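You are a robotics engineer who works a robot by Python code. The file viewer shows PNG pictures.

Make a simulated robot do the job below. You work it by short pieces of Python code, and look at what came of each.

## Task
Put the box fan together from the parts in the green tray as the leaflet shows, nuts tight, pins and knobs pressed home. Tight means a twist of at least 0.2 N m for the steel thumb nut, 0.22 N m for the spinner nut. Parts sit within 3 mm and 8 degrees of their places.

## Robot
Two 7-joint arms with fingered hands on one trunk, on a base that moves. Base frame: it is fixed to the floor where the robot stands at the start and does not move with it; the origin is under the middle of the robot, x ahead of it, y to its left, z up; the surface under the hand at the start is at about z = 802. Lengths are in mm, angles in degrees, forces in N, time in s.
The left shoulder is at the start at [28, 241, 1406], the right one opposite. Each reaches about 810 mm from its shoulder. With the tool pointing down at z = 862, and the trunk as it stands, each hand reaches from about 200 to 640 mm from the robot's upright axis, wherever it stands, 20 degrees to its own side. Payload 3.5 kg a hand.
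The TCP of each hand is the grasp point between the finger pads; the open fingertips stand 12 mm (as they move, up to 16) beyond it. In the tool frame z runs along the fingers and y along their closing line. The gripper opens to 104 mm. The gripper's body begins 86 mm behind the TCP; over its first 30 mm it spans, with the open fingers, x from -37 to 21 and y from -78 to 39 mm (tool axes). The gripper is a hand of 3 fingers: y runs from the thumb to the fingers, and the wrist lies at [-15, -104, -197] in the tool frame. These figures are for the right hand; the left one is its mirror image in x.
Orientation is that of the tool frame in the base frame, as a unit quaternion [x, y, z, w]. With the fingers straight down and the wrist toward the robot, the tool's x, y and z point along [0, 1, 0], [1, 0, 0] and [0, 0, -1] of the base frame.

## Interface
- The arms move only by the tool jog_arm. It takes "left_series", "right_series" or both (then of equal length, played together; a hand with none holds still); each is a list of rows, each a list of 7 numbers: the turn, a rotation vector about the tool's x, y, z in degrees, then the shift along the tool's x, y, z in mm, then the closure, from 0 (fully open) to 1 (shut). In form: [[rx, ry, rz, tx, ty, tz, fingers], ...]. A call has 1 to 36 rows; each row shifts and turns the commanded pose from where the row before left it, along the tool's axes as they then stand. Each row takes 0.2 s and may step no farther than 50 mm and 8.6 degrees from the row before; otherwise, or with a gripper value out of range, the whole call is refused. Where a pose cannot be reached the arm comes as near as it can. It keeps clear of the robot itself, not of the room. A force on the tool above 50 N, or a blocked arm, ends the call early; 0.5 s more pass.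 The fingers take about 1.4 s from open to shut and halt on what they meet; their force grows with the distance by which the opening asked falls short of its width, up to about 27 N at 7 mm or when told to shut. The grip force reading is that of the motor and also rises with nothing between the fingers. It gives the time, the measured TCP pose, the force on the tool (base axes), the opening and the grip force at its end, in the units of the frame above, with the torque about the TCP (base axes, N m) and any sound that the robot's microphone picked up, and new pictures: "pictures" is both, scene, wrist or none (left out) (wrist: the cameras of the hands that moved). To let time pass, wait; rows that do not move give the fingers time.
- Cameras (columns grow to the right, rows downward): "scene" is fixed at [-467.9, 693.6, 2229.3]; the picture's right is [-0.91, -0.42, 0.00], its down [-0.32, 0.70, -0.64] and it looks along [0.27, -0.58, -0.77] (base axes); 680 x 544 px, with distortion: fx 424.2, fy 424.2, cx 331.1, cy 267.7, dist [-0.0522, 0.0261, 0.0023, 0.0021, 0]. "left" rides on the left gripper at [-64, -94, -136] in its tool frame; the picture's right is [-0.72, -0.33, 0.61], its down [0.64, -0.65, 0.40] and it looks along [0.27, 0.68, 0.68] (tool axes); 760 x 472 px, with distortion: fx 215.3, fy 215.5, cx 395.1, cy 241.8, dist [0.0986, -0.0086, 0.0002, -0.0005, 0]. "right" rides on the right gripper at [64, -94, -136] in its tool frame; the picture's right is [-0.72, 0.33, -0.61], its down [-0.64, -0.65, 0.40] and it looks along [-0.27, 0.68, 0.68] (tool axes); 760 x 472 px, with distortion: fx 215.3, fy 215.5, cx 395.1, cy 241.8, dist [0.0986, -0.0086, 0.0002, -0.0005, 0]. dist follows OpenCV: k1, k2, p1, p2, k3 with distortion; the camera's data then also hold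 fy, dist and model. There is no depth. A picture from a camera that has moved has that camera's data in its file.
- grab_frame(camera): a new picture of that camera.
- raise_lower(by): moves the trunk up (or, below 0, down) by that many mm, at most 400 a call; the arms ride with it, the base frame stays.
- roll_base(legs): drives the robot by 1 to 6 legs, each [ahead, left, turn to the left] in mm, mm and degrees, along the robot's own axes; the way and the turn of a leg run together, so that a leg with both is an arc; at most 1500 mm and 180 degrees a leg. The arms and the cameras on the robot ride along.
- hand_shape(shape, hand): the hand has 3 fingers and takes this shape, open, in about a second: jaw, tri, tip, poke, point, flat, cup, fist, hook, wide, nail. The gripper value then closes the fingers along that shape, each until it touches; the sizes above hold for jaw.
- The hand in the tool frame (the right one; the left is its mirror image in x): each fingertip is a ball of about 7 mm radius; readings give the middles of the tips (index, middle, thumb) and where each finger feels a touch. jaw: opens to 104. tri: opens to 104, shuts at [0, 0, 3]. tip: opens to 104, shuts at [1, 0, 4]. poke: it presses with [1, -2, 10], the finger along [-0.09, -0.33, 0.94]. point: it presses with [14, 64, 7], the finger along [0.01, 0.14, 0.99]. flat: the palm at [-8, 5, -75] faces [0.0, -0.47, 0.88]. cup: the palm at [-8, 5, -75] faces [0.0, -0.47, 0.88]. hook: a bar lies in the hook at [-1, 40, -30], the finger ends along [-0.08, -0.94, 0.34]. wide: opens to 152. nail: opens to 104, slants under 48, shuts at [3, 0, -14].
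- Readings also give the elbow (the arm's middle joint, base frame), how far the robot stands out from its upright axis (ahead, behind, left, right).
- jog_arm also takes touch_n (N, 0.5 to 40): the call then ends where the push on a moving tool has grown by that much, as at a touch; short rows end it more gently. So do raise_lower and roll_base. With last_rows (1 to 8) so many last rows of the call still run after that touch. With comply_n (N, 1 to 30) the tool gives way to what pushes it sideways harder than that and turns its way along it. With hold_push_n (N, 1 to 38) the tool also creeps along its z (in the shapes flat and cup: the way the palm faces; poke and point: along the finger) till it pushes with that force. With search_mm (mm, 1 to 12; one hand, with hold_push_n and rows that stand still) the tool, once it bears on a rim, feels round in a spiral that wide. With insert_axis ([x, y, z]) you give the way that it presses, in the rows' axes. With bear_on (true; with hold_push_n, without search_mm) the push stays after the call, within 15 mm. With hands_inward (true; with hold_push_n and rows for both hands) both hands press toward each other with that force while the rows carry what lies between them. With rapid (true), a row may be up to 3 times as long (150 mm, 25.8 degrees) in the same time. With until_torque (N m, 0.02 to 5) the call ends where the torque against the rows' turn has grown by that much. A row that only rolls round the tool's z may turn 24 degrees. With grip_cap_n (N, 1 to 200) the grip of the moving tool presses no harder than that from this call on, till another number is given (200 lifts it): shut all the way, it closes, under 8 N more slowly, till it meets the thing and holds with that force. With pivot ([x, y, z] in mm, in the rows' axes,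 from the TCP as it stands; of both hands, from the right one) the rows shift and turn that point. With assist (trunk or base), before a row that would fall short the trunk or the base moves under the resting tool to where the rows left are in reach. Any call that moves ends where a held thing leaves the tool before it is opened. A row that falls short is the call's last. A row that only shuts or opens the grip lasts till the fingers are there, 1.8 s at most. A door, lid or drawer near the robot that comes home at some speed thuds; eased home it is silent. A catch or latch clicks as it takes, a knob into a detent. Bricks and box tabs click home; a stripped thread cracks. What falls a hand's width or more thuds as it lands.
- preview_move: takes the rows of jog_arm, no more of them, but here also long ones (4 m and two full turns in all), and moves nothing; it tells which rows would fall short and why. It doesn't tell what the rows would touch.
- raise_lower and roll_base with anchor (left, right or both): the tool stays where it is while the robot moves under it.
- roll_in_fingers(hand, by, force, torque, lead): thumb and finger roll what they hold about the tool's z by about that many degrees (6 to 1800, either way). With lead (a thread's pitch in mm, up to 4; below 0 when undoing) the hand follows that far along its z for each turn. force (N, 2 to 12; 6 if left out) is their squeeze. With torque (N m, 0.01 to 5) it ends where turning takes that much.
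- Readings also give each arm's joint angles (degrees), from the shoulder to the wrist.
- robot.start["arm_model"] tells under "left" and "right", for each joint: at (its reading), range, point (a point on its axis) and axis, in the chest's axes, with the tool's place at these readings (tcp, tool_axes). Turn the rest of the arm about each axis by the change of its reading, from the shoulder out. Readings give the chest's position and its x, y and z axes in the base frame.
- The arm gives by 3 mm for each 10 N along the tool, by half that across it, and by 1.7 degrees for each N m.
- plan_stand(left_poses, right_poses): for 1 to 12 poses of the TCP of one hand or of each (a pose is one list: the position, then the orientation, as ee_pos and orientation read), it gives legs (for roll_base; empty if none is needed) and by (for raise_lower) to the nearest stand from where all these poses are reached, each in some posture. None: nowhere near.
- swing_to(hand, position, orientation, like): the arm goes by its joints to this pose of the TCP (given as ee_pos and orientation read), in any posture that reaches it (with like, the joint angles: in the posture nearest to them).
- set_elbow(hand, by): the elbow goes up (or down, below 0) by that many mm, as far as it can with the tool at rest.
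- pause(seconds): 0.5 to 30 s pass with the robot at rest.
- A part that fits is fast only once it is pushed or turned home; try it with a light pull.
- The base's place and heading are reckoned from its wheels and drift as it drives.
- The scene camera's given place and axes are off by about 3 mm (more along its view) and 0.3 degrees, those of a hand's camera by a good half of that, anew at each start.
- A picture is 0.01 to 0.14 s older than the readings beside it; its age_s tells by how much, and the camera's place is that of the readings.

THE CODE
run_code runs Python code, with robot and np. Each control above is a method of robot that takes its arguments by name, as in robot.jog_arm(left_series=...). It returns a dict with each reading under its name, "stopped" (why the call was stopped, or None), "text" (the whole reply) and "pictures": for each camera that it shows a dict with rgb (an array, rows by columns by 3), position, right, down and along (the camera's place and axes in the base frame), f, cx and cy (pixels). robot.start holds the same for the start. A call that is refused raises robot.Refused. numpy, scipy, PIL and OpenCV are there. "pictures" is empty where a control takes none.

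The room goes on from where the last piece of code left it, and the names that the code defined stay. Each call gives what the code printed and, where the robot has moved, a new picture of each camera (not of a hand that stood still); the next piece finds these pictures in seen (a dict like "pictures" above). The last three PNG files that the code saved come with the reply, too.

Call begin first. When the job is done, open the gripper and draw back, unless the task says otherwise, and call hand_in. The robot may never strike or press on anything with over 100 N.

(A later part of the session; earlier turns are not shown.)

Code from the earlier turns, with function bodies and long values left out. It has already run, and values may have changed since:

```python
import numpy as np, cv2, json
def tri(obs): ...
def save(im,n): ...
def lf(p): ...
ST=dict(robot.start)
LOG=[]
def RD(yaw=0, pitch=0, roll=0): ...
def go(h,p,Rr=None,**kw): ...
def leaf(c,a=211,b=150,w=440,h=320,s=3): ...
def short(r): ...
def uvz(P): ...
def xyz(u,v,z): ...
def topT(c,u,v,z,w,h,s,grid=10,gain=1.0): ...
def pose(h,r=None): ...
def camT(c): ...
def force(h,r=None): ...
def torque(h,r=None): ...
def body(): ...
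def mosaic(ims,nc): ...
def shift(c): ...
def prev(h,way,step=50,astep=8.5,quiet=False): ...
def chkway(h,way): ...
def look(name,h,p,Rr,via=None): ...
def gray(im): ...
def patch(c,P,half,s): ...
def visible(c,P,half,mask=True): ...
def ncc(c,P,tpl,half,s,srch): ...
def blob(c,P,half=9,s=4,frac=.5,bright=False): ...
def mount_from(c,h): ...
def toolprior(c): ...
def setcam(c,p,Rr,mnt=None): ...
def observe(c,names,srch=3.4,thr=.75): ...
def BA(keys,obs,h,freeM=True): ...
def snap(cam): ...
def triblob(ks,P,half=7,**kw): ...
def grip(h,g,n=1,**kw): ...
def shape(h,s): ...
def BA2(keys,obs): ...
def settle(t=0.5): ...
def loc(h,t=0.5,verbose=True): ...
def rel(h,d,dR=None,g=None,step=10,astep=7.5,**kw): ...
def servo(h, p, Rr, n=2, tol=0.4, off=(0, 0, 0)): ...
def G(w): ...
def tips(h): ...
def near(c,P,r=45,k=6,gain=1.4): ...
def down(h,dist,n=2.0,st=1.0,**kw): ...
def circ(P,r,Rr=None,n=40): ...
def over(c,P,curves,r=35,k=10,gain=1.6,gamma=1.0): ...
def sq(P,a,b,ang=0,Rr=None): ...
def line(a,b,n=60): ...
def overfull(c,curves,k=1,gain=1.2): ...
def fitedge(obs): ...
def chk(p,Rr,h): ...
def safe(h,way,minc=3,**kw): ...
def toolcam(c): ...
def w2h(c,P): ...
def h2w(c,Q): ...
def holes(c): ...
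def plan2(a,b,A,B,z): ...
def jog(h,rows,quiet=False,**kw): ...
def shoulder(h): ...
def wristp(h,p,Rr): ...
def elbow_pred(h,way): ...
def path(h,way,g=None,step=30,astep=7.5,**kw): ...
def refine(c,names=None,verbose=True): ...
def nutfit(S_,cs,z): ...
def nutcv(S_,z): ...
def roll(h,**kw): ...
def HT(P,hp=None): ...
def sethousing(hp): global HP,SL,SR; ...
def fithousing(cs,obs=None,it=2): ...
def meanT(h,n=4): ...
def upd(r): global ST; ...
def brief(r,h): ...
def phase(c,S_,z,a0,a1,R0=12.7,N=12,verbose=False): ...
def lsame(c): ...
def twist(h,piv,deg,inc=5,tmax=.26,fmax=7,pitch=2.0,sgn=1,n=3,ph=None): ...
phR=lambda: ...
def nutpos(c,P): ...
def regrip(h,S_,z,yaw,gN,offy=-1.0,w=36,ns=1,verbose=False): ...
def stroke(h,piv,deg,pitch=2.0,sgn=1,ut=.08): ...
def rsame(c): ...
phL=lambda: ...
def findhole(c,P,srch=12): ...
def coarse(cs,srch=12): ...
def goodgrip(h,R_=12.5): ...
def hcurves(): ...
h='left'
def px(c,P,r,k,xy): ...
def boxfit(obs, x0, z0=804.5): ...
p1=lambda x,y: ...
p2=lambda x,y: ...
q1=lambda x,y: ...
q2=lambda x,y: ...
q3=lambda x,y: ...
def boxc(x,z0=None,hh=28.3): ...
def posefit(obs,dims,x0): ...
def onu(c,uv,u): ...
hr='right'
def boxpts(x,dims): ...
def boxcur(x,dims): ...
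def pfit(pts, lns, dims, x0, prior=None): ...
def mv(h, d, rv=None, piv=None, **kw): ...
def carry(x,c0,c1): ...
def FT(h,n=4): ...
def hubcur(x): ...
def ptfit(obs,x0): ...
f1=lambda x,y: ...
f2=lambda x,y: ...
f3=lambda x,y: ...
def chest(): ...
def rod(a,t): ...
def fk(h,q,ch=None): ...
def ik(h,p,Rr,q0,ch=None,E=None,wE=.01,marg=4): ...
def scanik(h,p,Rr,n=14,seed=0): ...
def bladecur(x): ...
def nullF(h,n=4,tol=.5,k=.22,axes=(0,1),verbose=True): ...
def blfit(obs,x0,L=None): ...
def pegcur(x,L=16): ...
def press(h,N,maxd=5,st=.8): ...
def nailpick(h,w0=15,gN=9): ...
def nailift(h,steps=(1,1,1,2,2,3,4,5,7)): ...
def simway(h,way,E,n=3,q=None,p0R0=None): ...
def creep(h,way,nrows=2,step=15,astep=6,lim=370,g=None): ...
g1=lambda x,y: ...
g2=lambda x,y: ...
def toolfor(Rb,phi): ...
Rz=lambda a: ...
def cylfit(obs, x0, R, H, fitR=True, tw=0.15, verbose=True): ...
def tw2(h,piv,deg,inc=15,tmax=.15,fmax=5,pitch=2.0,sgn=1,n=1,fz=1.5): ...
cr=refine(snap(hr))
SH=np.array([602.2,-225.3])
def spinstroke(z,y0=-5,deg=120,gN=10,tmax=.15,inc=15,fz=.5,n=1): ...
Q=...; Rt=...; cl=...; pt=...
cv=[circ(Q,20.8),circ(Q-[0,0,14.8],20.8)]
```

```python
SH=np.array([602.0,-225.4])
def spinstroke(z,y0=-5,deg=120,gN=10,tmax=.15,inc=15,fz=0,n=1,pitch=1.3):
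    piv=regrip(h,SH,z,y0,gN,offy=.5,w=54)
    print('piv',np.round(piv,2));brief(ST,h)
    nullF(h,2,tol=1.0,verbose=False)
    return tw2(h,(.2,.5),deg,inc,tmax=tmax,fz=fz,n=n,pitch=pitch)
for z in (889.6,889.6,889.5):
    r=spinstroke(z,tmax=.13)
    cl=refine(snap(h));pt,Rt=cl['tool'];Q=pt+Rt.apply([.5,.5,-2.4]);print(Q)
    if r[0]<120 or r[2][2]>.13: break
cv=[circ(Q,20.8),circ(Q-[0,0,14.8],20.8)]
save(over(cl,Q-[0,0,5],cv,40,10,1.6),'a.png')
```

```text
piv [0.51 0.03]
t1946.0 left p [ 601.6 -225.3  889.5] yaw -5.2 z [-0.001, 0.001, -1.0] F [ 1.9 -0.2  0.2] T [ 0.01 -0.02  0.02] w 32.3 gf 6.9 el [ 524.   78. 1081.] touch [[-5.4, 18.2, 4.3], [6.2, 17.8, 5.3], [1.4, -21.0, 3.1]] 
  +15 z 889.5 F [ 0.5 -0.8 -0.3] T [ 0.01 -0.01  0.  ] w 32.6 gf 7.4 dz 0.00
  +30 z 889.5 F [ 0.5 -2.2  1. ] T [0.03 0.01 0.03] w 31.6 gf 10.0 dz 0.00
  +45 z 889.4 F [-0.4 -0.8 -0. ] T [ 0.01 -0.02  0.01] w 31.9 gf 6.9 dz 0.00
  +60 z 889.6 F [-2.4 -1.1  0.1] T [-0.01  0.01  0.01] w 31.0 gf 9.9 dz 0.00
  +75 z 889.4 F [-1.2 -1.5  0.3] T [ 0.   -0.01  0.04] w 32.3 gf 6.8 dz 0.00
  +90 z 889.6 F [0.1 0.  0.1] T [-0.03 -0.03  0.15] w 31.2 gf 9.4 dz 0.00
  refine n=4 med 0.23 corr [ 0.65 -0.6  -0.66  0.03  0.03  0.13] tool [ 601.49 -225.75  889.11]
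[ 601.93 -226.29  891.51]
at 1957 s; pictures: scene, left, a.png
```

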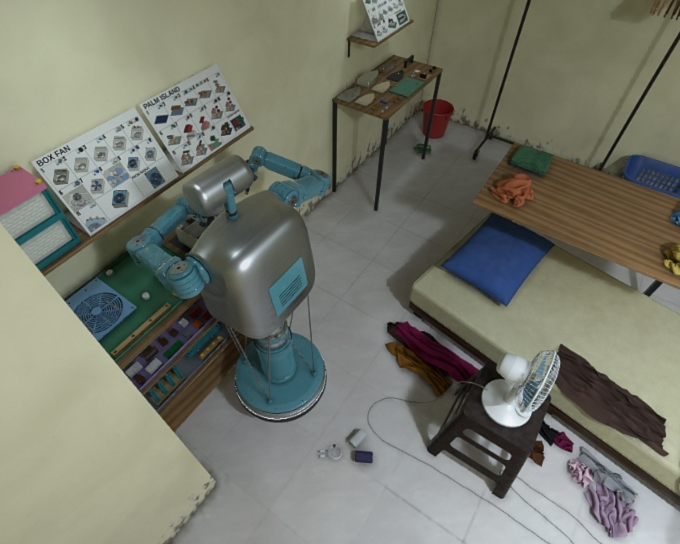

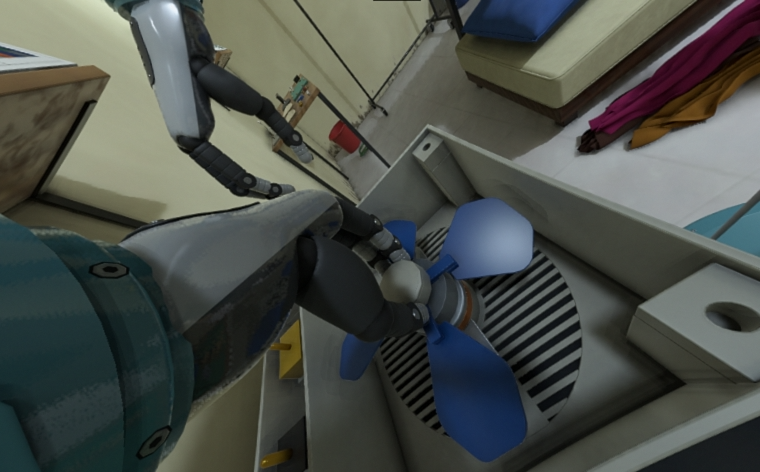

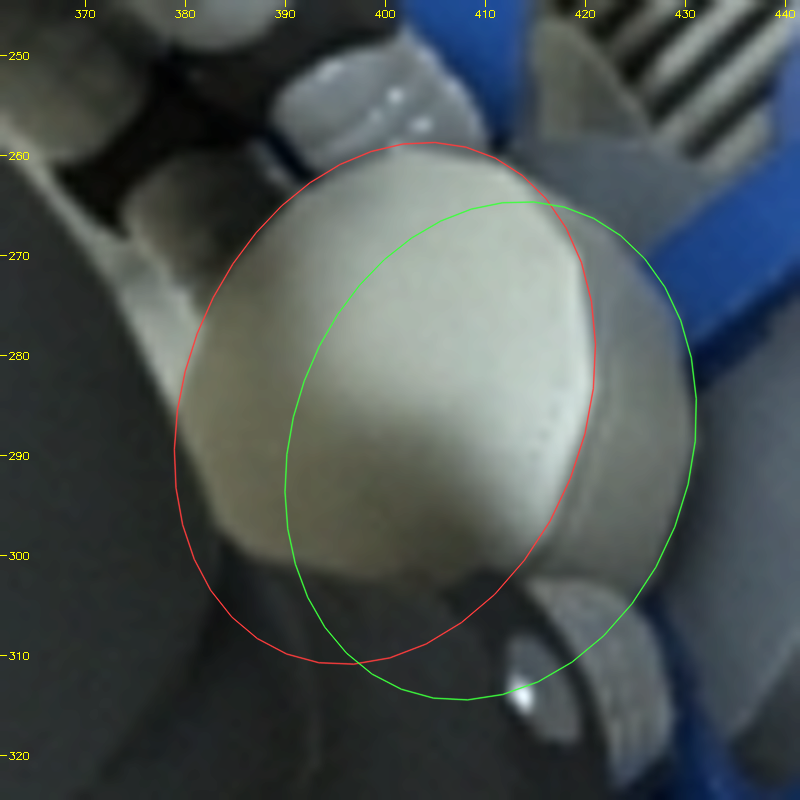

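```python
F,T=meanT(h,4);print(F,T)
grip(h,1.0,2,grip_cap_n=15);settle(1);brief(ST,h)
def ph():
    c=refine(snap(h),verbose=False);y=np.degrees(np.arctan2(*pose(h)[1].as_matrix()[[1,0],1]))
    return (round(y,1),phase(c,SH,891.2,y-125,y-10,R0=20.3))
print(ph())
r=twist(h,(.2,.5),28,inc=4,tmax=.27,fmax=6,pitch=1.3,n=4,ph=ph)
```

```text
[ 0.22 -0.04  0.28] [ 0.   -0.05  0.16]
t1959.0 left p [ 601.  -225.   889.6] yaw -94.7 z [0.002, -0.002, -1.0] F [-0.8  0.   0.1] T [-0.   -0.05  0.15] w 30.6 gf 14.5 el [ 552.  145. 1109.] touch [[-7.1, 17.1, 2.5], [7.1, 19.7, 8.3], [1.0, -20.3, 2.0]] 
t1960.0 left p [ 601.  -225.   889.6] yaw -94.7 z [0.002, -0.002, -1.0] F [-0.8  0.7  0.1] T [-0.03 -0.09  0.2 ] w 29.7 gf 15.5 el [ 552.  145. 1109.] touch [[-6.4, 16.8, 3.1], [7.4, 18.4, 8.4], [1.0, -20.7, 3.4]] 
(np.float64(-94.7), (np.float64(18.5), np.float64(0.252), np.float64(0.423), 70))
  +4 F [0.01 1.16 0.15] Tz 0.302 w 30.4 gf 14.8 touch [[-6.1, 18.5, 4.4], [6.1, 20.2, 10.6], [0.9, -20.6, 3.2]] ph (np.float64(-98.4), (np.float64(16.0), np.float64(0.247), np.float64(0.417), 67))
at 1963 s; pictures: scene, left
```

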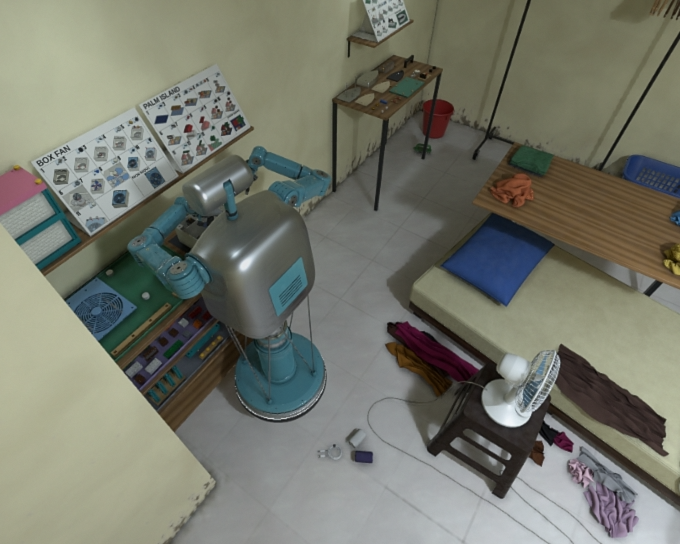

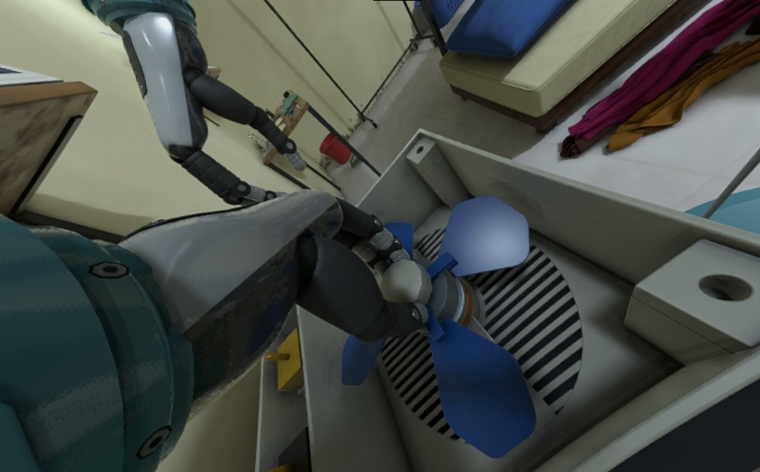

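```python
tips(h)
jog(h,[[0,0,-2.5,0,0,0,1.0]]*2,pivot=[.2,.5,4.0]);F,T=meanT(h,3);print(F,T)
grip(h,G(54),1,grip_cap_n=10)
rel(h,[0,0,30],step=6,quiet=True)
settle(.5);cl=refine(snap(h));cr=refine(snap(hr))
Q=np.r_[SH,891.2];cv=[circ(Q,20.3),circ(Q-[0,0,14.8],20.8)]
for a in (0,90,180,270):
    cv.append(bladecur(np.r_[np.array([602.3,-225.1,871.3])+Rz(a).apply([19,0,0]),0,0,a])[0])
save(mosaic([over(cl,Q-[0,0,10],cv,50,8,1.6),over(cr,Q-[0,0,10],cv,66,6,1.6)],2),'a.png')
```

```text
tips [[-8.6, 22.6, 4.0], [9.0, 21.2, 3.7], [-1.3, -25.9, 3.1]]
t1963.3 left p [ 601.3 -226.4  889.6] yaw -93.9 z [-0.006, 0.002, -1.0] F [-0.1  2.1 -0.4] T [-0.03 -0.1   0.2 ] w 30.7 gf 14.8 el [ 551.  148. 1106.] touch [[-7.2, 18.8, 4.0], [6.8, 18.3, 8.0], [2.2, -21.2, 3.4]] 
[-1.54  0.74  0.02] [-0.03 -0.11  0.22]
t1966.2 left p [ 601.5 -226.5  890. ] yaw -94.1 z [-0.004, -0.0, -1.0] F [-0.4  0.1 -0. ] T [0.01 0.01 0.01] w 53.9 gf 0.0 el [ 551.  148. 1106.]  
  refine n=5 med 0.19 corr [-0.16 -0.18 -0.83 -0.09 -0.   -0.04] tool [ 601.37 -225.7   918.55]
  refine n=5 med 0.18 corr [-0.2  -0.51  1.12  0.    0.06 -0.13] tool [ 629.58 -419.8   951.39]
at 1968 s; pictures: scene, left, a.png
```

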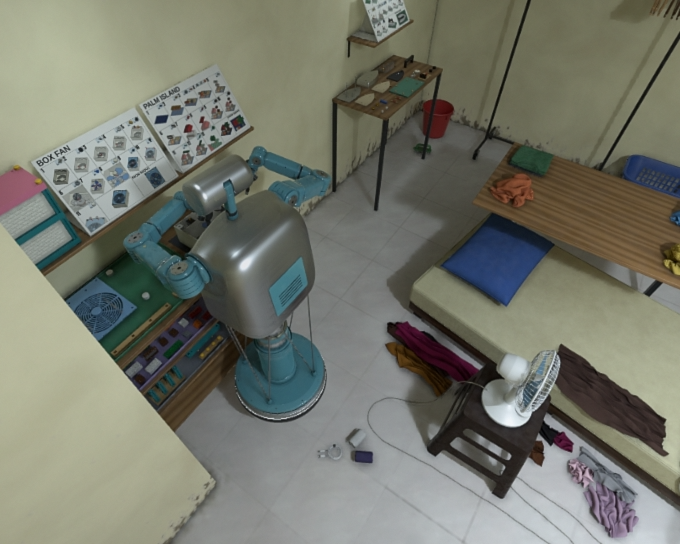

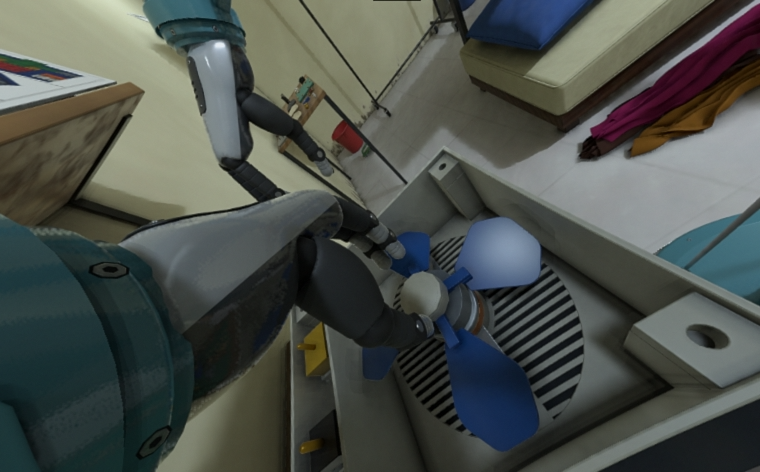

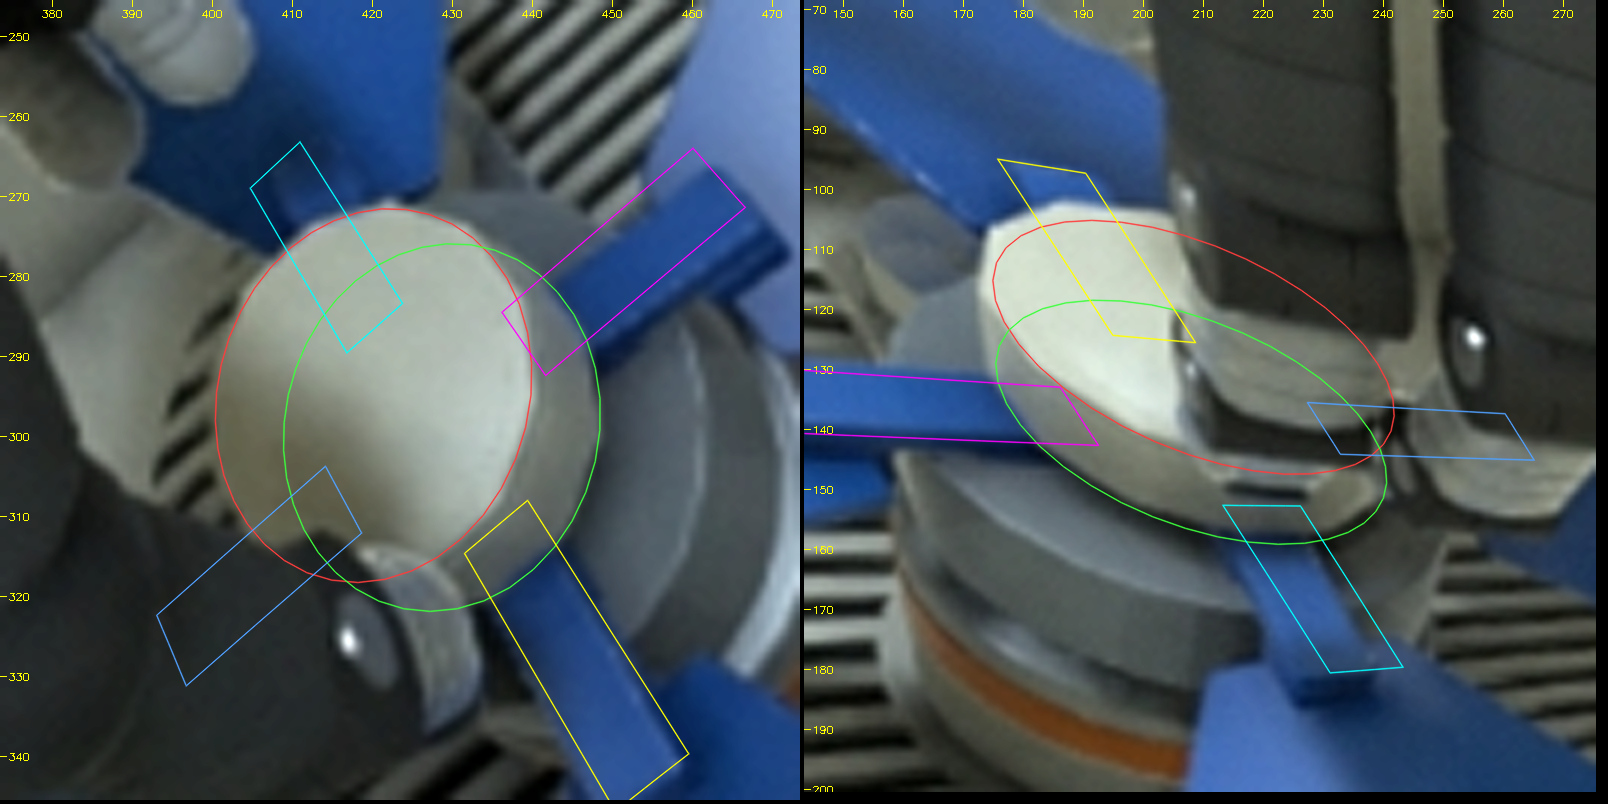

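```python
safe(h,[((602,-225,940),RD(-80)),((600,-150,945),RD(-50))])
settle(.5);cl=refine(snap(h));cr=refine(snap(hr))
Q=np.r_[SH,891.2];cv=[circ(Q,20.3),circ(Q-[0,0,14.8],20.8)]
save(mosaic([over(cl,Q-[0,0,7],[],35,11,1.4),over(cr,Q-[0,0,7],[],45,9,1.4)],2),'a.png')
save(mosaic([over(cl,Q-[0,0,7],cv,35,11,1.4),over(cr,Q-[0,0,7],cv,45,9,1.4)],2),'b.png')
```

```text
t1969.7 left p [ 600.3 -151.6  947.9] yaw -49.8 z [-0.001, -0.003, -1.0] F [-0.6 -0.8  0.3] T [-0.05  0.01 -0.03] w 54.0 gf 0.0 el [ 559.  218. 1152.]  
  refine n=8 med 0.28 corr [ 0.2  -0.71 -0.08 -0.17  0.19 -0.13] tool [ 599.04 -150.18  946.53]
  refine n=5 med 0.20 corr [ 0.63 -0.28  0.36  0.07  0.16 -0.2 ] tool [ 630.48 -419.61  950.69]
at 1970 s; pictures: scene, left, a.png, b.png
```

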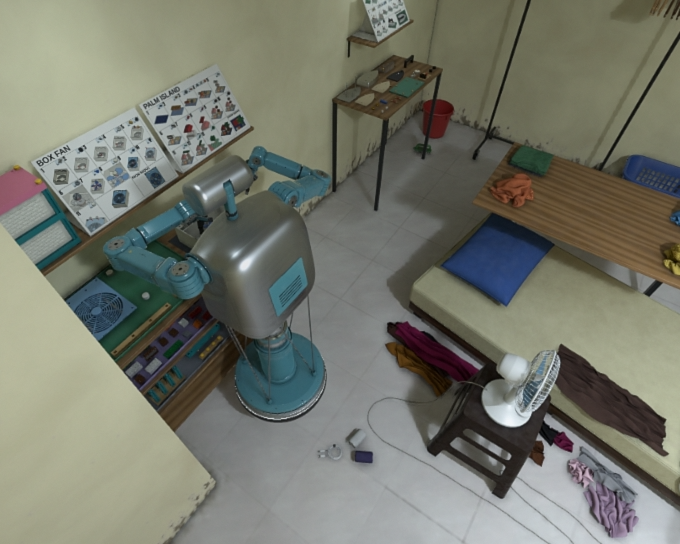

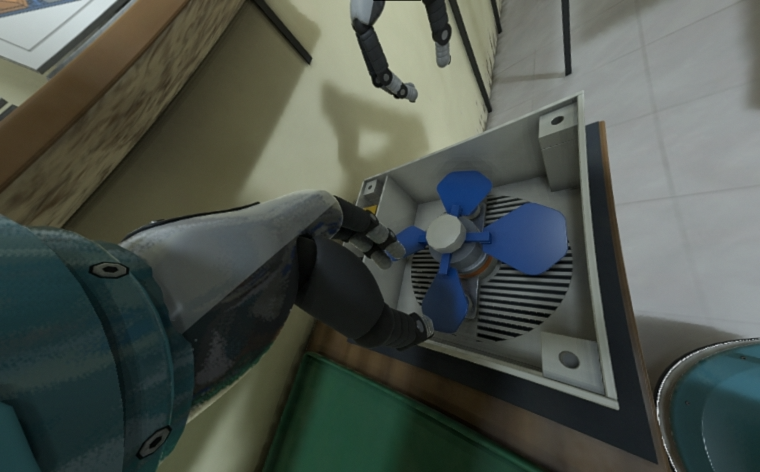

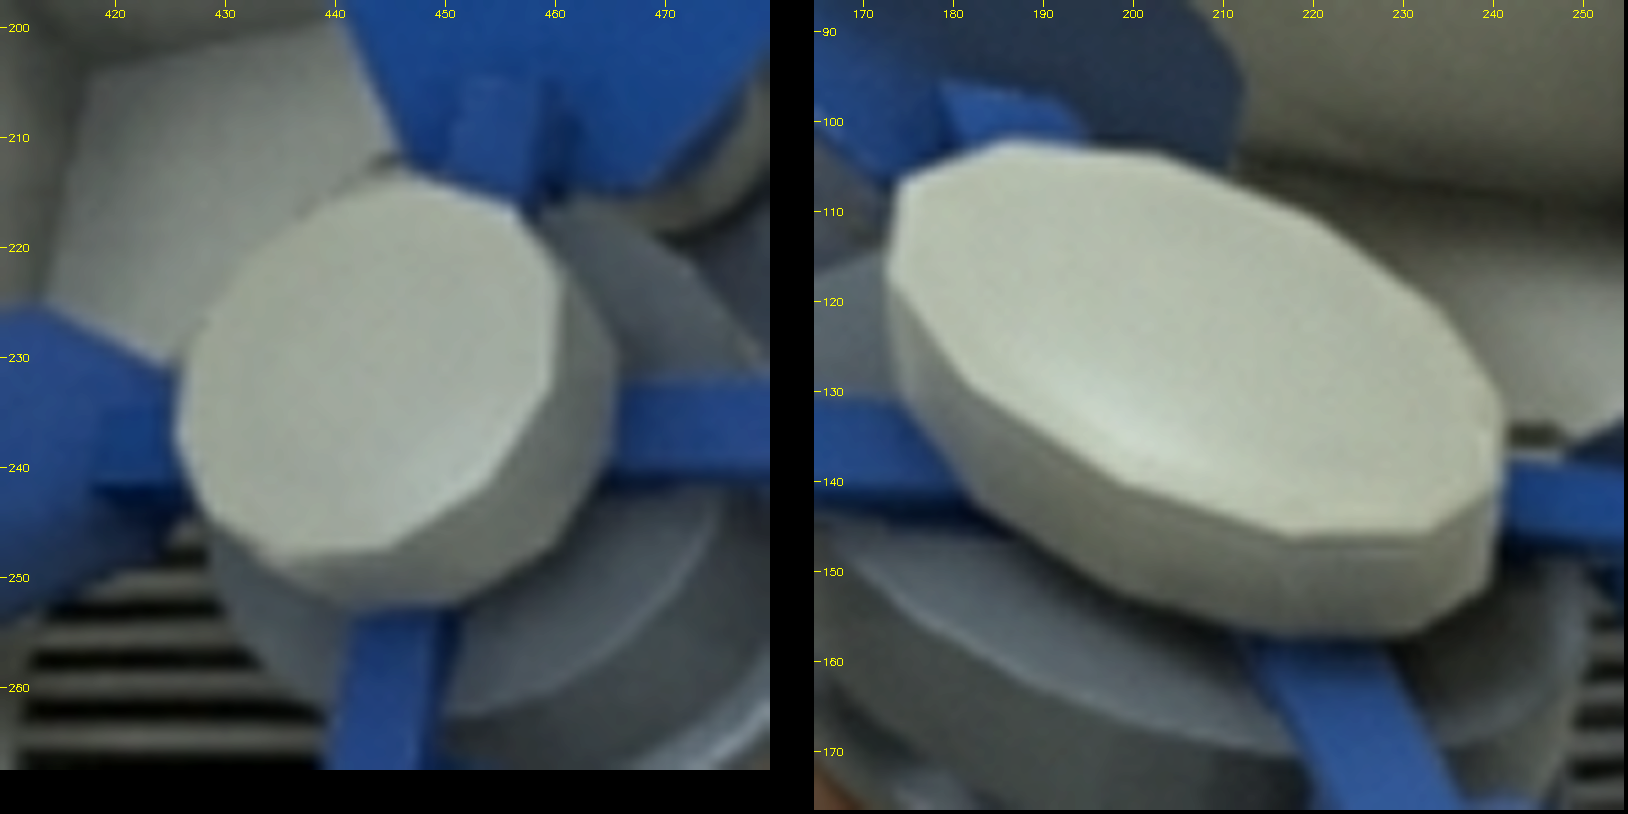

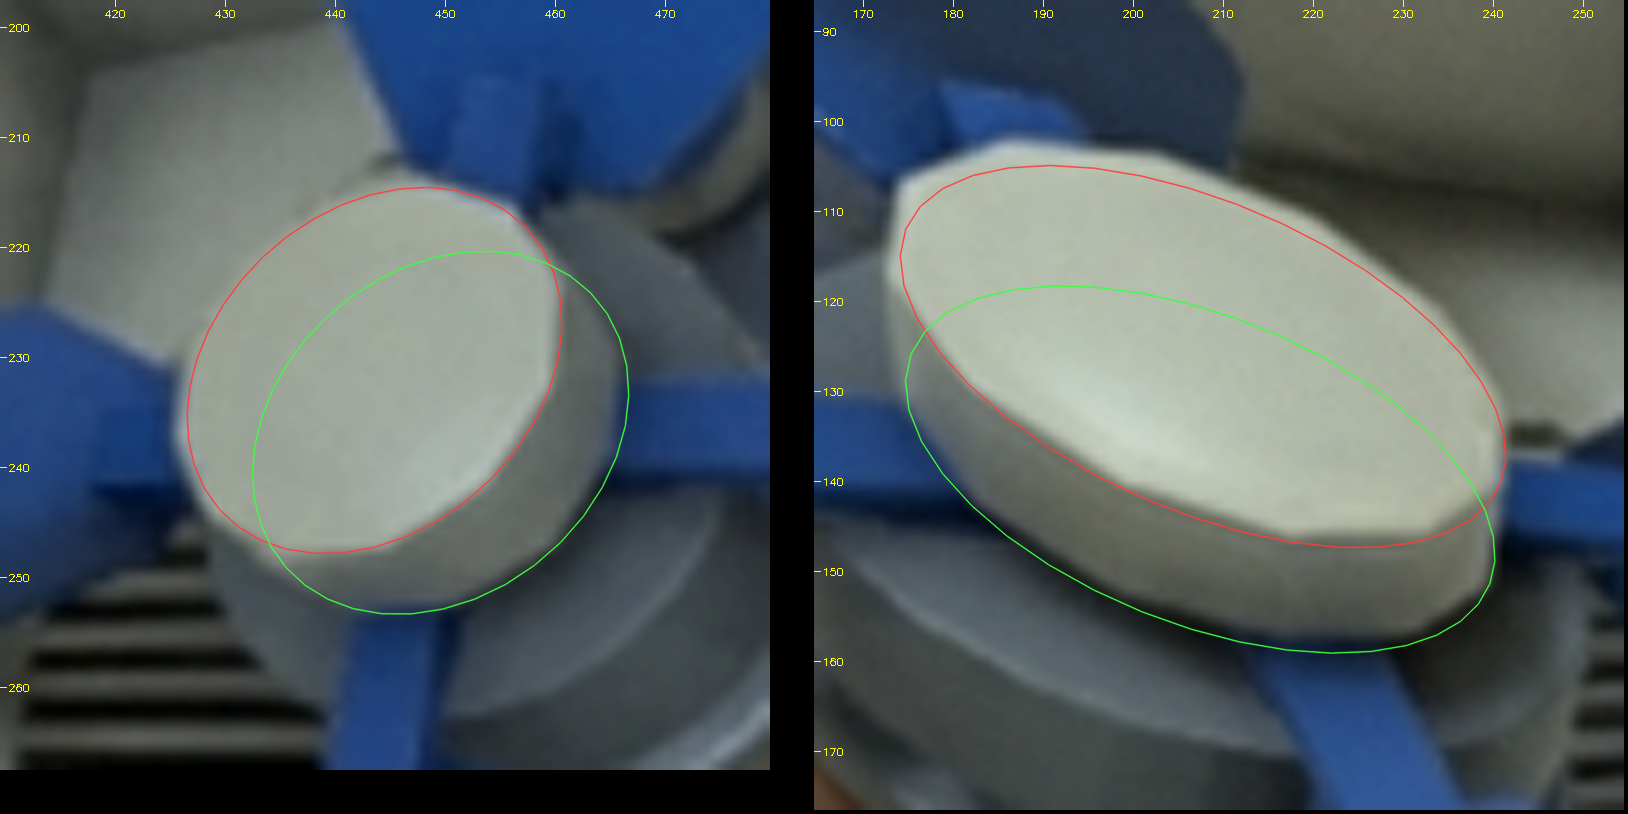

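```python
obs=[(cr,0,p) for p in [(173.7,106.5),(185.5,102.2),(203.3,103.5),(220.5,110.5),(234,121),(241,132),(240.3,140.7),(233,145.6),(217.5,146),(198.5,140),(182.3,129.5),(172.8,117)]]+[(cr,1,p) for p in [(182.5,142),(198.5,152.3),(216.5,157),(231,157),(239.5,151.5),(174.3,130.5)]]+[(cl,0,p) for p in [(446.5,213),(456.3,216.3),(460.5,223.5),(459.7,233),(453.7,241.5),(445,247.2),(435,248),(428.3,244),(425.3,236.5)]]+[(cl,1,p) for p in [(465.5,229.5),(465,238.5),(459.7,247),(451.5,252.3),(441.5,252.8)]]
for H in (13.5,14,14.5,15): bt,rr,x=cylfit(obs,Q,20.9,H)
save(mosaic([over(cl,[602,-190,876],[],25,14,1.6),over(cr,[602,-190,876],[],25,14,1.6),over(cl,[570,-225,876],[],25,14,1.6),over(cr,[570,-225,876],[],30,12,1.6)],2),'a.png')
```

```text
top [ 601.88 -225.    892.56] bottom [ 601.92 -224.98  879.06] tilt [ 0.06 -0.15] R 21.22 rms 0.39
top [ 601.87 -225.    892.68] bottom [ 601.96 -224.98  878.68] tilt [ 0.07 -0.36] R 21.16 rms 0.32
top [ 601.86 -225.    892.8 ] bottom [ 602.   -224.97  878.3 ] tilt [ 0.11 -0.57] R 21.10 rms 0.27
top [ 601.84 -225.    892.92] bottom [ 602.04 -224.96  877.92] tilt [ 0.17 -0.77] R 21.04 rms 0.27
at 1970 s; pictures: a.png
```

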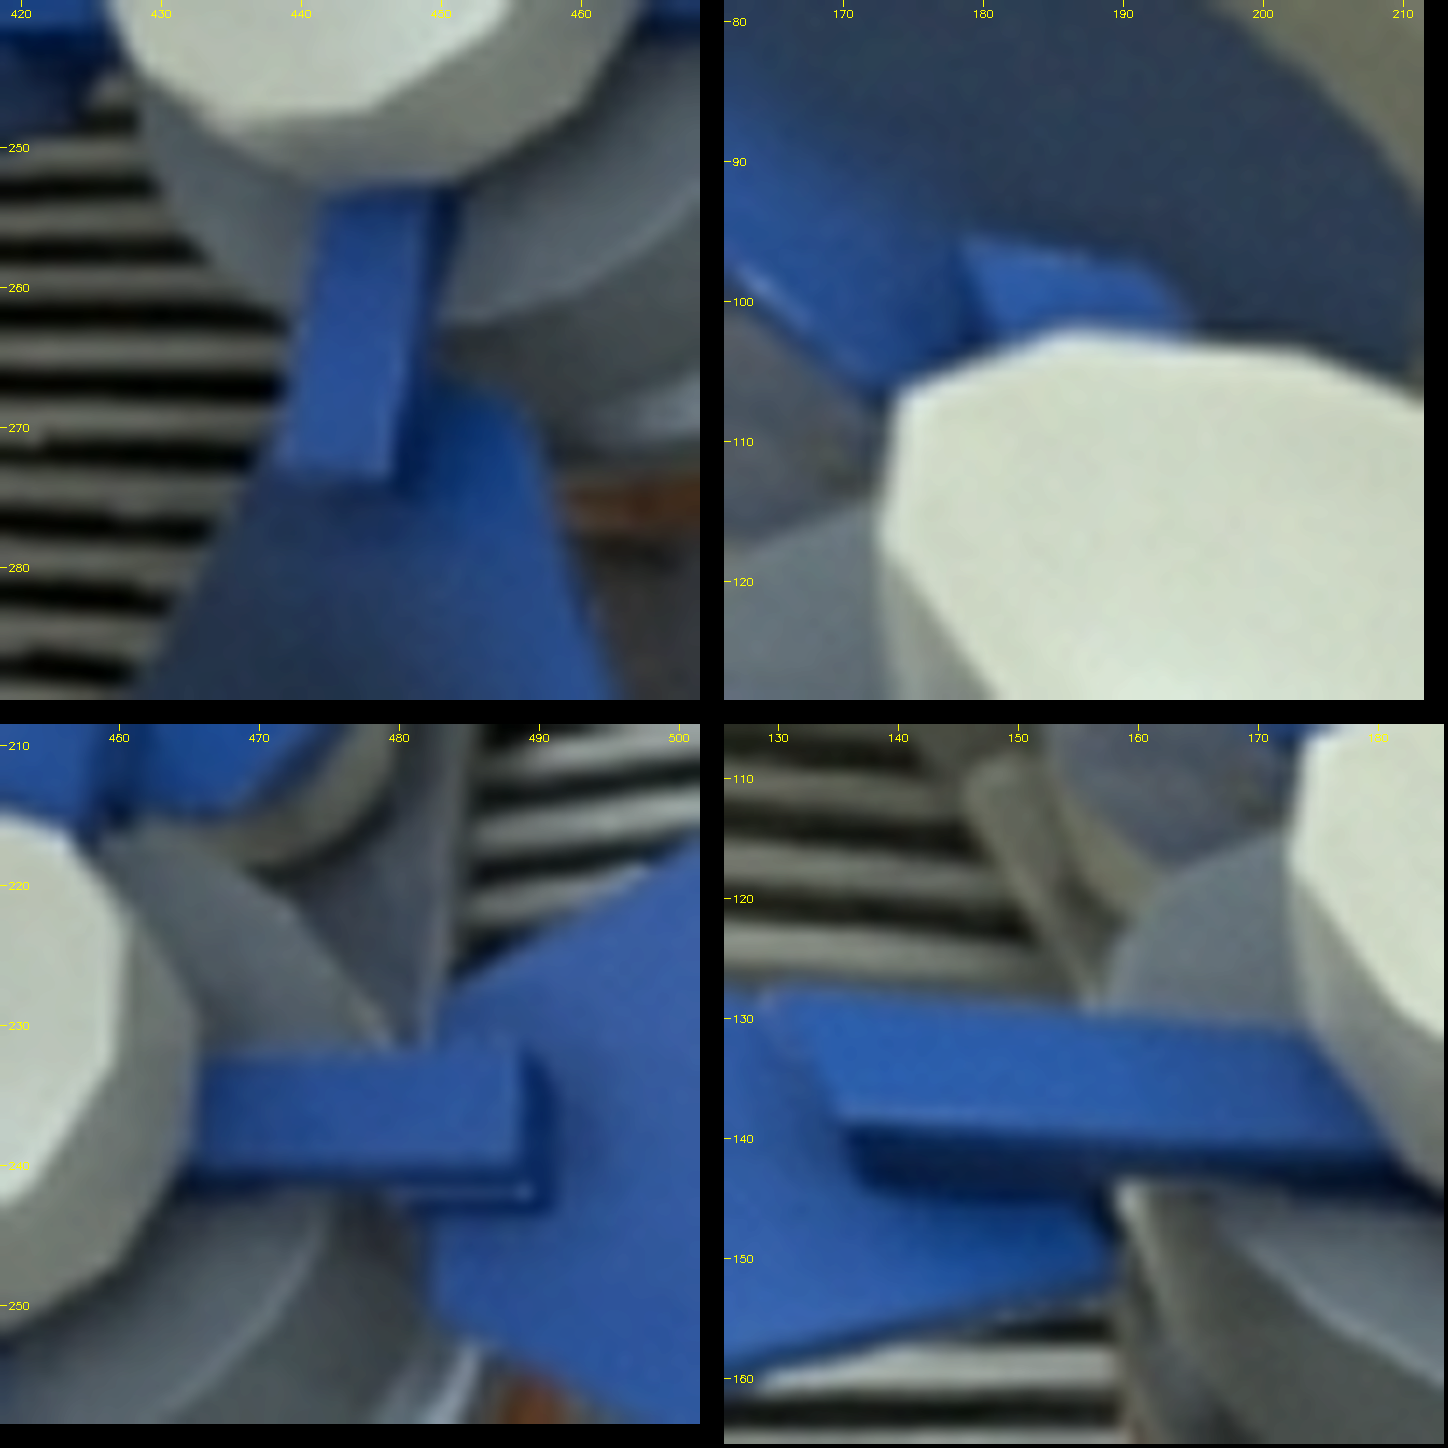

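```python
print(tri([(cl,(446.3,273.3)),(cr,(178.3,95.3))]),tri([(cl,(438.5,273)),(cr,(192,98))]))
print(tri([(cl,(488.5,231.3)),(cr,(135,138.7))]),tri([(cl,(488.3,239.7)),(cr,(128.5,127.5))]))
print(pose(h)[0],cl['tool'][0])
for k in ('left_touch',): print([l for l in LOG[-400:] if 'crack' in l or 'click' in l][-3:])
```

```text
(array([ 599.36, -181.78,  875.89]), [0.3, 0.4]) (array([ 608.44, -181.9 ,  875.62]), [0.0, 0.0])
(array([ 558.79, -227.55,  875.36]), [0.6, 1.1]) (array([ 558.84, -218.18,  875.31]), [0.2, 0.3])
[ 599.24 -149.3   946.5 ] [ 599.04 -150.18  946.53]
[]
at 1970 s; pictures: none, as the robot has not moved
```

```python
SH=np.array([601.95,-225.1])
safe(h,[((602,-225,935),RD(-20)),((602,-225,905),RD(-5))])
def spinstroke(z,y0=-5,deg=120,gN=8,tmax=.12,inc=20,fz=0,n=1,pitch=1.25):
    piv=regrip(h,SH,z,y0,gN,offy=.5,w=54)
    print('piv',np.round(piv,2));brief(ST,h)
    nullF(h,2,tol=1.0,verbose=False)
    r=tw2(h,(.2,.5),deg,inc,tmax=tmax,fz=fz,n=n,pitch=pitch);print('   touch',ST.get('left_touch'));return r
print(phase(cl,SH,892.8,-180,180,R0=21))
for z in (891.6,891.5,891.5):
    r=spinstroke(z)
    if r[0]<120 or r[2][2]>.12: break
cl=refine(snap(h));pt,Rt=cl['tool'];Q=np.r_[SH,891.5];print(pt)
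cv=[circ(Q,21),circ(Q-[0,0,14.7],21)]
save(over(cl,Q-[0,0,5],cv,40,10,1.6),'a.png')
```

```text
t1972.0 left p [ 603.1 -226.3  904.3] yaw -4.9 z [0.003, 0.0, -1.0] F [-0.6 -0.  -0.2] T [ 0.01  0.01 -0.02] w 54.0 gf 0.1 el [ 532.   76. 1108.]  
(np.float64(17.5), np.float64(0.307), np.float64(0.457), 218)
piv [-0.12  0.27]
t1977.5 left p [ 600.3 -224.8  891.5] yaw -4.9 z [0.0, 0.0, -1.0] F [ 0.4 -0.4 -0. ] T [-0.01  0.02 -0.03] w 35.8 gf 7.5 el [ 529.   78. 1100.] touch [[-7.3, 20.5, 1.7], [7.4, 18.9, 1.0], [0.1, -19.7, 1.6]] 
  +20 z 891.4 F [-0.  -0.4 -0.2] T [0.   0.03 0.03] w 35.8 gf 8.0 dz 0.00
  +40 z 891.4 F [0.  0.5 0.2] T [0.02 0.01 0.03] w 35.7 gf 8.0 dz 0.00
  +60 z 891.8 F [ 0.6 -1.7 -0.4] T [0.05 0.02 0.03] w 35.6 gf 8.5 dz 0.00
  +80 z 891.9 F [-0.5  0.4 -0.8] T [-0.01  0.02  0.  ] w 35.5 gf 8.3 dz 0.00
  +100 z 892.8 F [-1.2  0.1 -0.3] T [ 0.03 -0.    0.03] w 33.3 gf 7.8 dz 0.00
  +120 z 892.8 F [-1.1 -0.3 -0.1] T [ 0.04 -0.02  0.05] w 33.3 gf 7.9 dz 0.00
   touch [[-6.9, 20.2, 1.8], [7.0, 20.2, 1.7], [0.5, -21.4, 2.1]]
piv [-0.18 -0.08]
t2000.4 left p [ 601.8 -224.2  891.4] yaw -5.0 z [-0.006, 0.003, -1.0] F [2.1 1.4 0.1] T [ 0.02 -0.04  0.01] w 32.4 gf 7.8 el [ 528.   77. 1088.] touch [[-7.6, 18.7, 1.8], [5.8, 18.7, 3.3], [-0.2, -20.6, 1.2]] 
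  +20 z 891.4 F [ 0.9 -1.4 -0.2] T [-0.01 -0.02  0.02] w 31.8 gf 8.2 dz 0.00
  +40 z 891.4 F [-0.7 -0.4 -0.1] T [-0.02 -0.04  0.05] w 31.6 gf 7.7 dz 0.00
  +60 z 892.2 F [ 0.8 -2.8 -1.7] T [-0.01 -0.04  0.02] w 32.0 gf 8.2 dz 0.00
  +80 z 892.1 F [ 0.5 -2.8 -1.2] T [ 0.01 -0.01  0.01] w 32.2 gf 7.8 dz 0.25
  +100 z 892.1 F [ 0.5 -3.5 -0.8] T [-0.   -0.04  0.04] w 32.5 gf 8.0 dz 0.00
  +120 z 890.2 F [-0.6 -2.4 -1. ] T [ 0.02 -0.04  0.02] w 32.1 gf 8.7 dz 0.00
   touch [[-7.2, 20.5, 2.4], [5.9, 18.5, 3.1], [-0.1, -20.4, 1.5]]
piv [0.02 0.2 ]
t2025.0 left p [ 602.1 -224.1  891.5] yaw -5.3 z [-0.006, -0.0, -1.0] F [ 2.2  0.8 -0. ] T [0.01 0.   0.01] w 36.0 gf 7.9 el [ 524.   79. 1087.] touch [[-6.8, 19.5, 3.9], [8.5, 18.8, 2.6], [0.0, -21.0, 0.8]] 
  +20 z 890.6 F [-0.3  0.1 -0.1] T [-0.02 -0.02  0.01] w 36.0 gf 8.0 dz 0.00
  +40 z 890.7 F [-0.8 -0.3  0.1] T [ 0.01 -0.01  0.02] w 36.0 gf 8.0 dz 0.00
  +60 z 890.8 F [-0.8  0.1 -0.1] T [-0.03 -0.01  0.06] w 36.0 gf 7.6 dz 0.00
  +80 z 891.0 F [-1.1  0.8 -0. ] T [-0.07  0.01  0.07] w 34.0 gf 7.8 dz 0.00
  +100 z 891.0 F [-0.3  0.2 -0.2] T [-0.01 -0.    0.01] w 33.7 gf 8.4 dz 0.00
  +120 z 891.0 F [-1.   0.1  0.1] T [-0.04  0.06  0.05] w 33.1 gf 7.6 dz 0.00
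   touch [[-6.9, 20.6, 3.9], [6.5, 20.1, 1.6], [-0.5, -20.9, 1.2]]
  refine n=5 med 0.57 corr [ 0.13  0.04 -0.87 -0.12  0.19 -0.09] tool [ 601.78 -224.55  890.31]
[ 601.78 -224.55  890.31]
at 2037 s; pictures: scene, left, a.png
```

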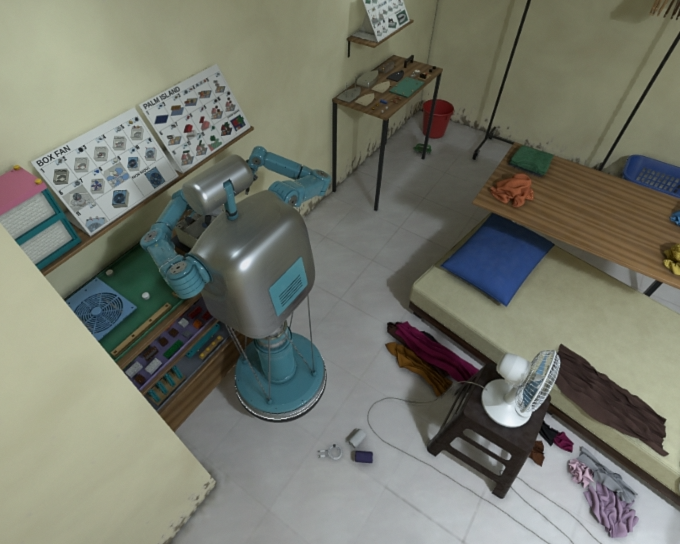

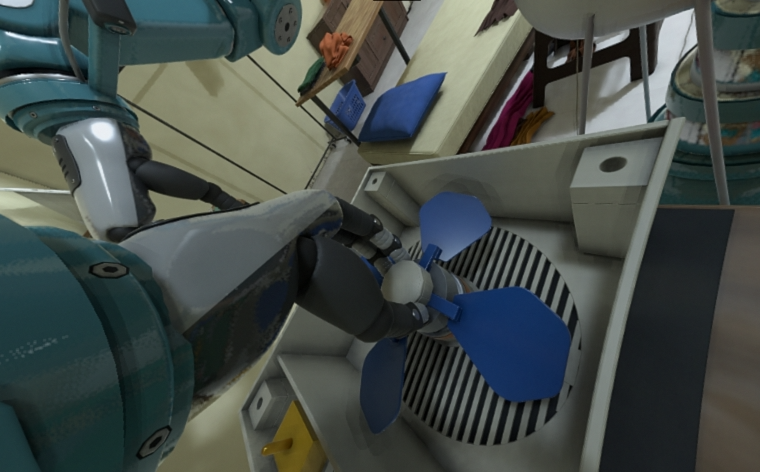

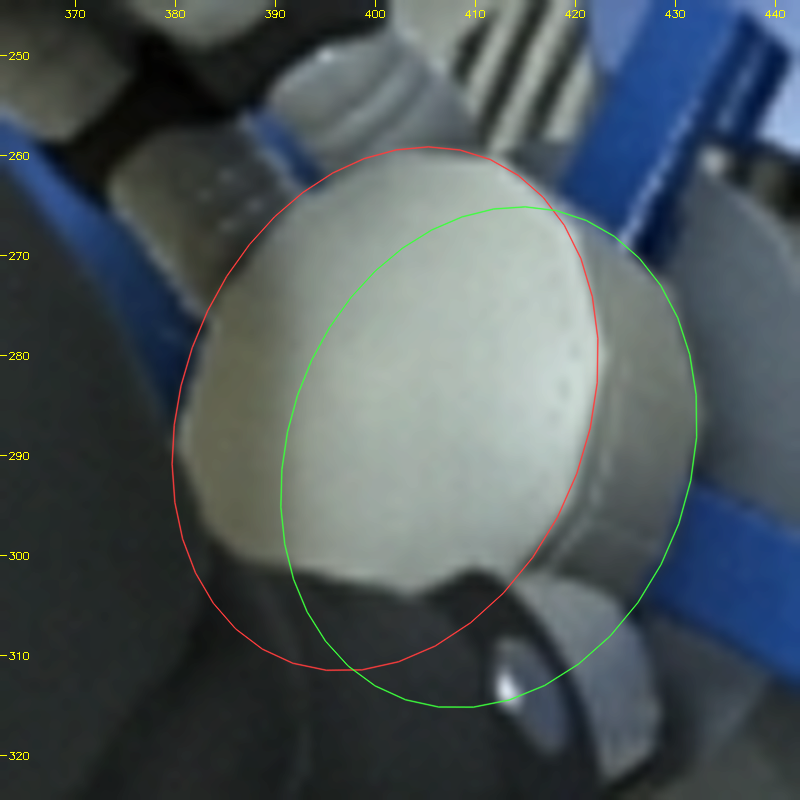

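```python
for z in (891.2,891.1,891.1):
    r=spinstroke(z,inc=15,tmax=.11)
    if r[0]<120 or r[2][2]>.11: break
cl=refine(snap(h));pt,Rt=cl['tool'];Q=np.r_[SH,890.4];print(pt)
cv=[circ(Q,21),circ(Q-[0,0,14.7],21)]
save(over(cl,Q-[0,0,5],cv,40,10,1.6),'a.png')
```

```text
piv [0.68 0.24]
t2048.0 left p [ 601.2 -226.1  890.4] yaw -5.4 z [-0.001, 0.001, -1.0] F [ 0.2 -0.6  0.2] T [-0.    0.07 -0.03] w 34.3 gf 7.7 el [ 525.   81. 1082.] touch [[-6.1, 19.6, 1.8], [6.7, 20.3, 2.1], [0.2, -21.1, 2.3]] 
  +15 z 890.8 F [-0.5  0.4 -0.1] T [0.02 0.04 0.01] w 35.0 gf 8.1 dz 0.00
  +30 z 890.6 F [-1.3 -0.7  0.3] T [0.08 0.07 0.1 ] w 34.9 gf 7.9 dz 0.00
  +45 z 890.9 F [ 0.7  0.5 -0.6] T [0.08 0.07 0.04] w 33.5 gf 7.9 dz 0.00
  +60 z 891.1 F [ 0.2  0.1 -0.3] T [0.07 0.04 0.06] w 33.4 gf 8.4 dz 0.00
  +75 z 891.2 F [0.4 2.6 0.7] T [0.06 0.02 0.  ] w 32.9 gf 7.9 dz 0.00
  +90 z 891.1 F [-0.6  0.3  0.1] T [0.06 0.02 0.  ] w 34.8 gf 5.5 dz 0.00
  +105 z 891.5 F [-0.4  0.9 -0.1] T [ 0.04 -0.02  0.01] w 34.0 gf 7.0 dz 0.00
  +120 z 890.6 F [0.9 1.2 0.1] T [ 0.03 -0.03  0.05] w 34.9 gf 7.9 dz 0.00
   touch [[-8.1, 18.7, 2.3], [7.7, 19.7, 2.2], [0.4, -20.5, 1.6]]
piv [-0.46 -0.04]
t2074.0 left p [ 602.6 -224.   890.8] yaw -5.0 z [0.01, -0.004, -1.0] F [ 2.8 -1.  -0. ] T [ 0.03 -0.04 -0.02] w 35.9 gf 7.8 el [ 526.   78. 1082.] touch [[-7.9, 19.3, 3.2], [6.6, 19.0, 3.8], [0.0, -20.9, 2.2]] 
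  +15 z 890.8 F [0.3 0.3 0.2] T [-0.   -0.03  0.04] w 35.8 gf 7.3 dz 0.00
  +30 z 891.1 F [ 1.5 -1.4 -0. ] T [-0.03 -0.03  0.05] w 35.3 gf 8.2 dz 0.00
  +45 z 891.3 F [-0.8 -1.2  0.2] T [-0.04 -0.02  0.02] w 35.3 gf 7.9 dz 0.00
  +60 z 891.0 F [-0.5 -0.3  0. ] T [-0.06 -0.    0.06] w 35.3 gf 8.3 dz 0.00
  +75 z 890.7 F [-1.4 -1.6 -0.5] T [-0.02  0.01  0.04] w 35.3 gf 7.8 dz 0.00
  +90 z 890.5 F [ 0.1 -1.  -0.4] T [-0.04 -0.03  0.02] w 35.3 gf 8.1 dz 0.00
  +105 z 890.5 F [-0.2 -0.4 -0. ] T [-0.02  0.01  0.  ] w 34.5 gf 8.3 dz 0.00
  +120 z 890.9 F [ 1.1 -2.6 -0.1] T [-0.   -0.03  0.04] w 34.1 gf 8.1 dz 0.00
   touch [[-7.8, 18.9, 2.5], [7.8, 18.8, 4.1], [-0.3, -20.7, 2.5]]
piv [0.6  0.58]
t2098.9 left p [ 601.1 -225.   891.4] yaw -5.2 z [-0.003, -0.0, -1.0] F [-0.6 -0.1 -0.1] T [ 0.   -0.01 -0.04] w 35.8 gf 8.3 el [ 525.   78. 1082.] touch [[-7.5, 20.6, 1.6], [7.4, 19.7, 1.3], [-0.2, -20.2, 1.7]] 
  +15 z 891.4 F [-0.1  0.3 -0.2] T [0.01 0.03 0.04] w 36.0 gf 7.8 dz 0.00
  +30 z 891.3 F [-1.1  0.  -0.3] T [0.01 0.02 0.07] w 35.8 gf 7.9 dz 0.00
  +45 z 891.1 F [-0.4 -0.1 -0. ] T [0.02 0.01 0.06] w 36.3 gf 8.2 dz 0.00
  +60 z 889.7 F [-1.2  0.3 -0.1] T [0.07 0.03 0.08] w 36.3 gf 8.3 dz 0.00
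  +75 z 889.6 F [-0.5  0.5 -0.1] T [0.06 0.04 0.09] w 36.3 gf 7.9 dz 0.00
  +90 z 889.6 F [-0.6  0.   0.2] T [0.06 0.01 0.13] w 36.3 gf 8.2 dz 0.00
   touch [[-6.0, 19.8, 1.6], [6.8, 20.1, 1.3], [1.1, -20.8, 2.3]]
  refine n=4 med 0.11 corr [-0.56  0.16 -0.75  0.05 -0.03 -0.04] tool [ 600.96 -224.49  889.37]
[ 600.96 -224.49  889.37]
at 2109 s; pictures: scene, left, a.png
```

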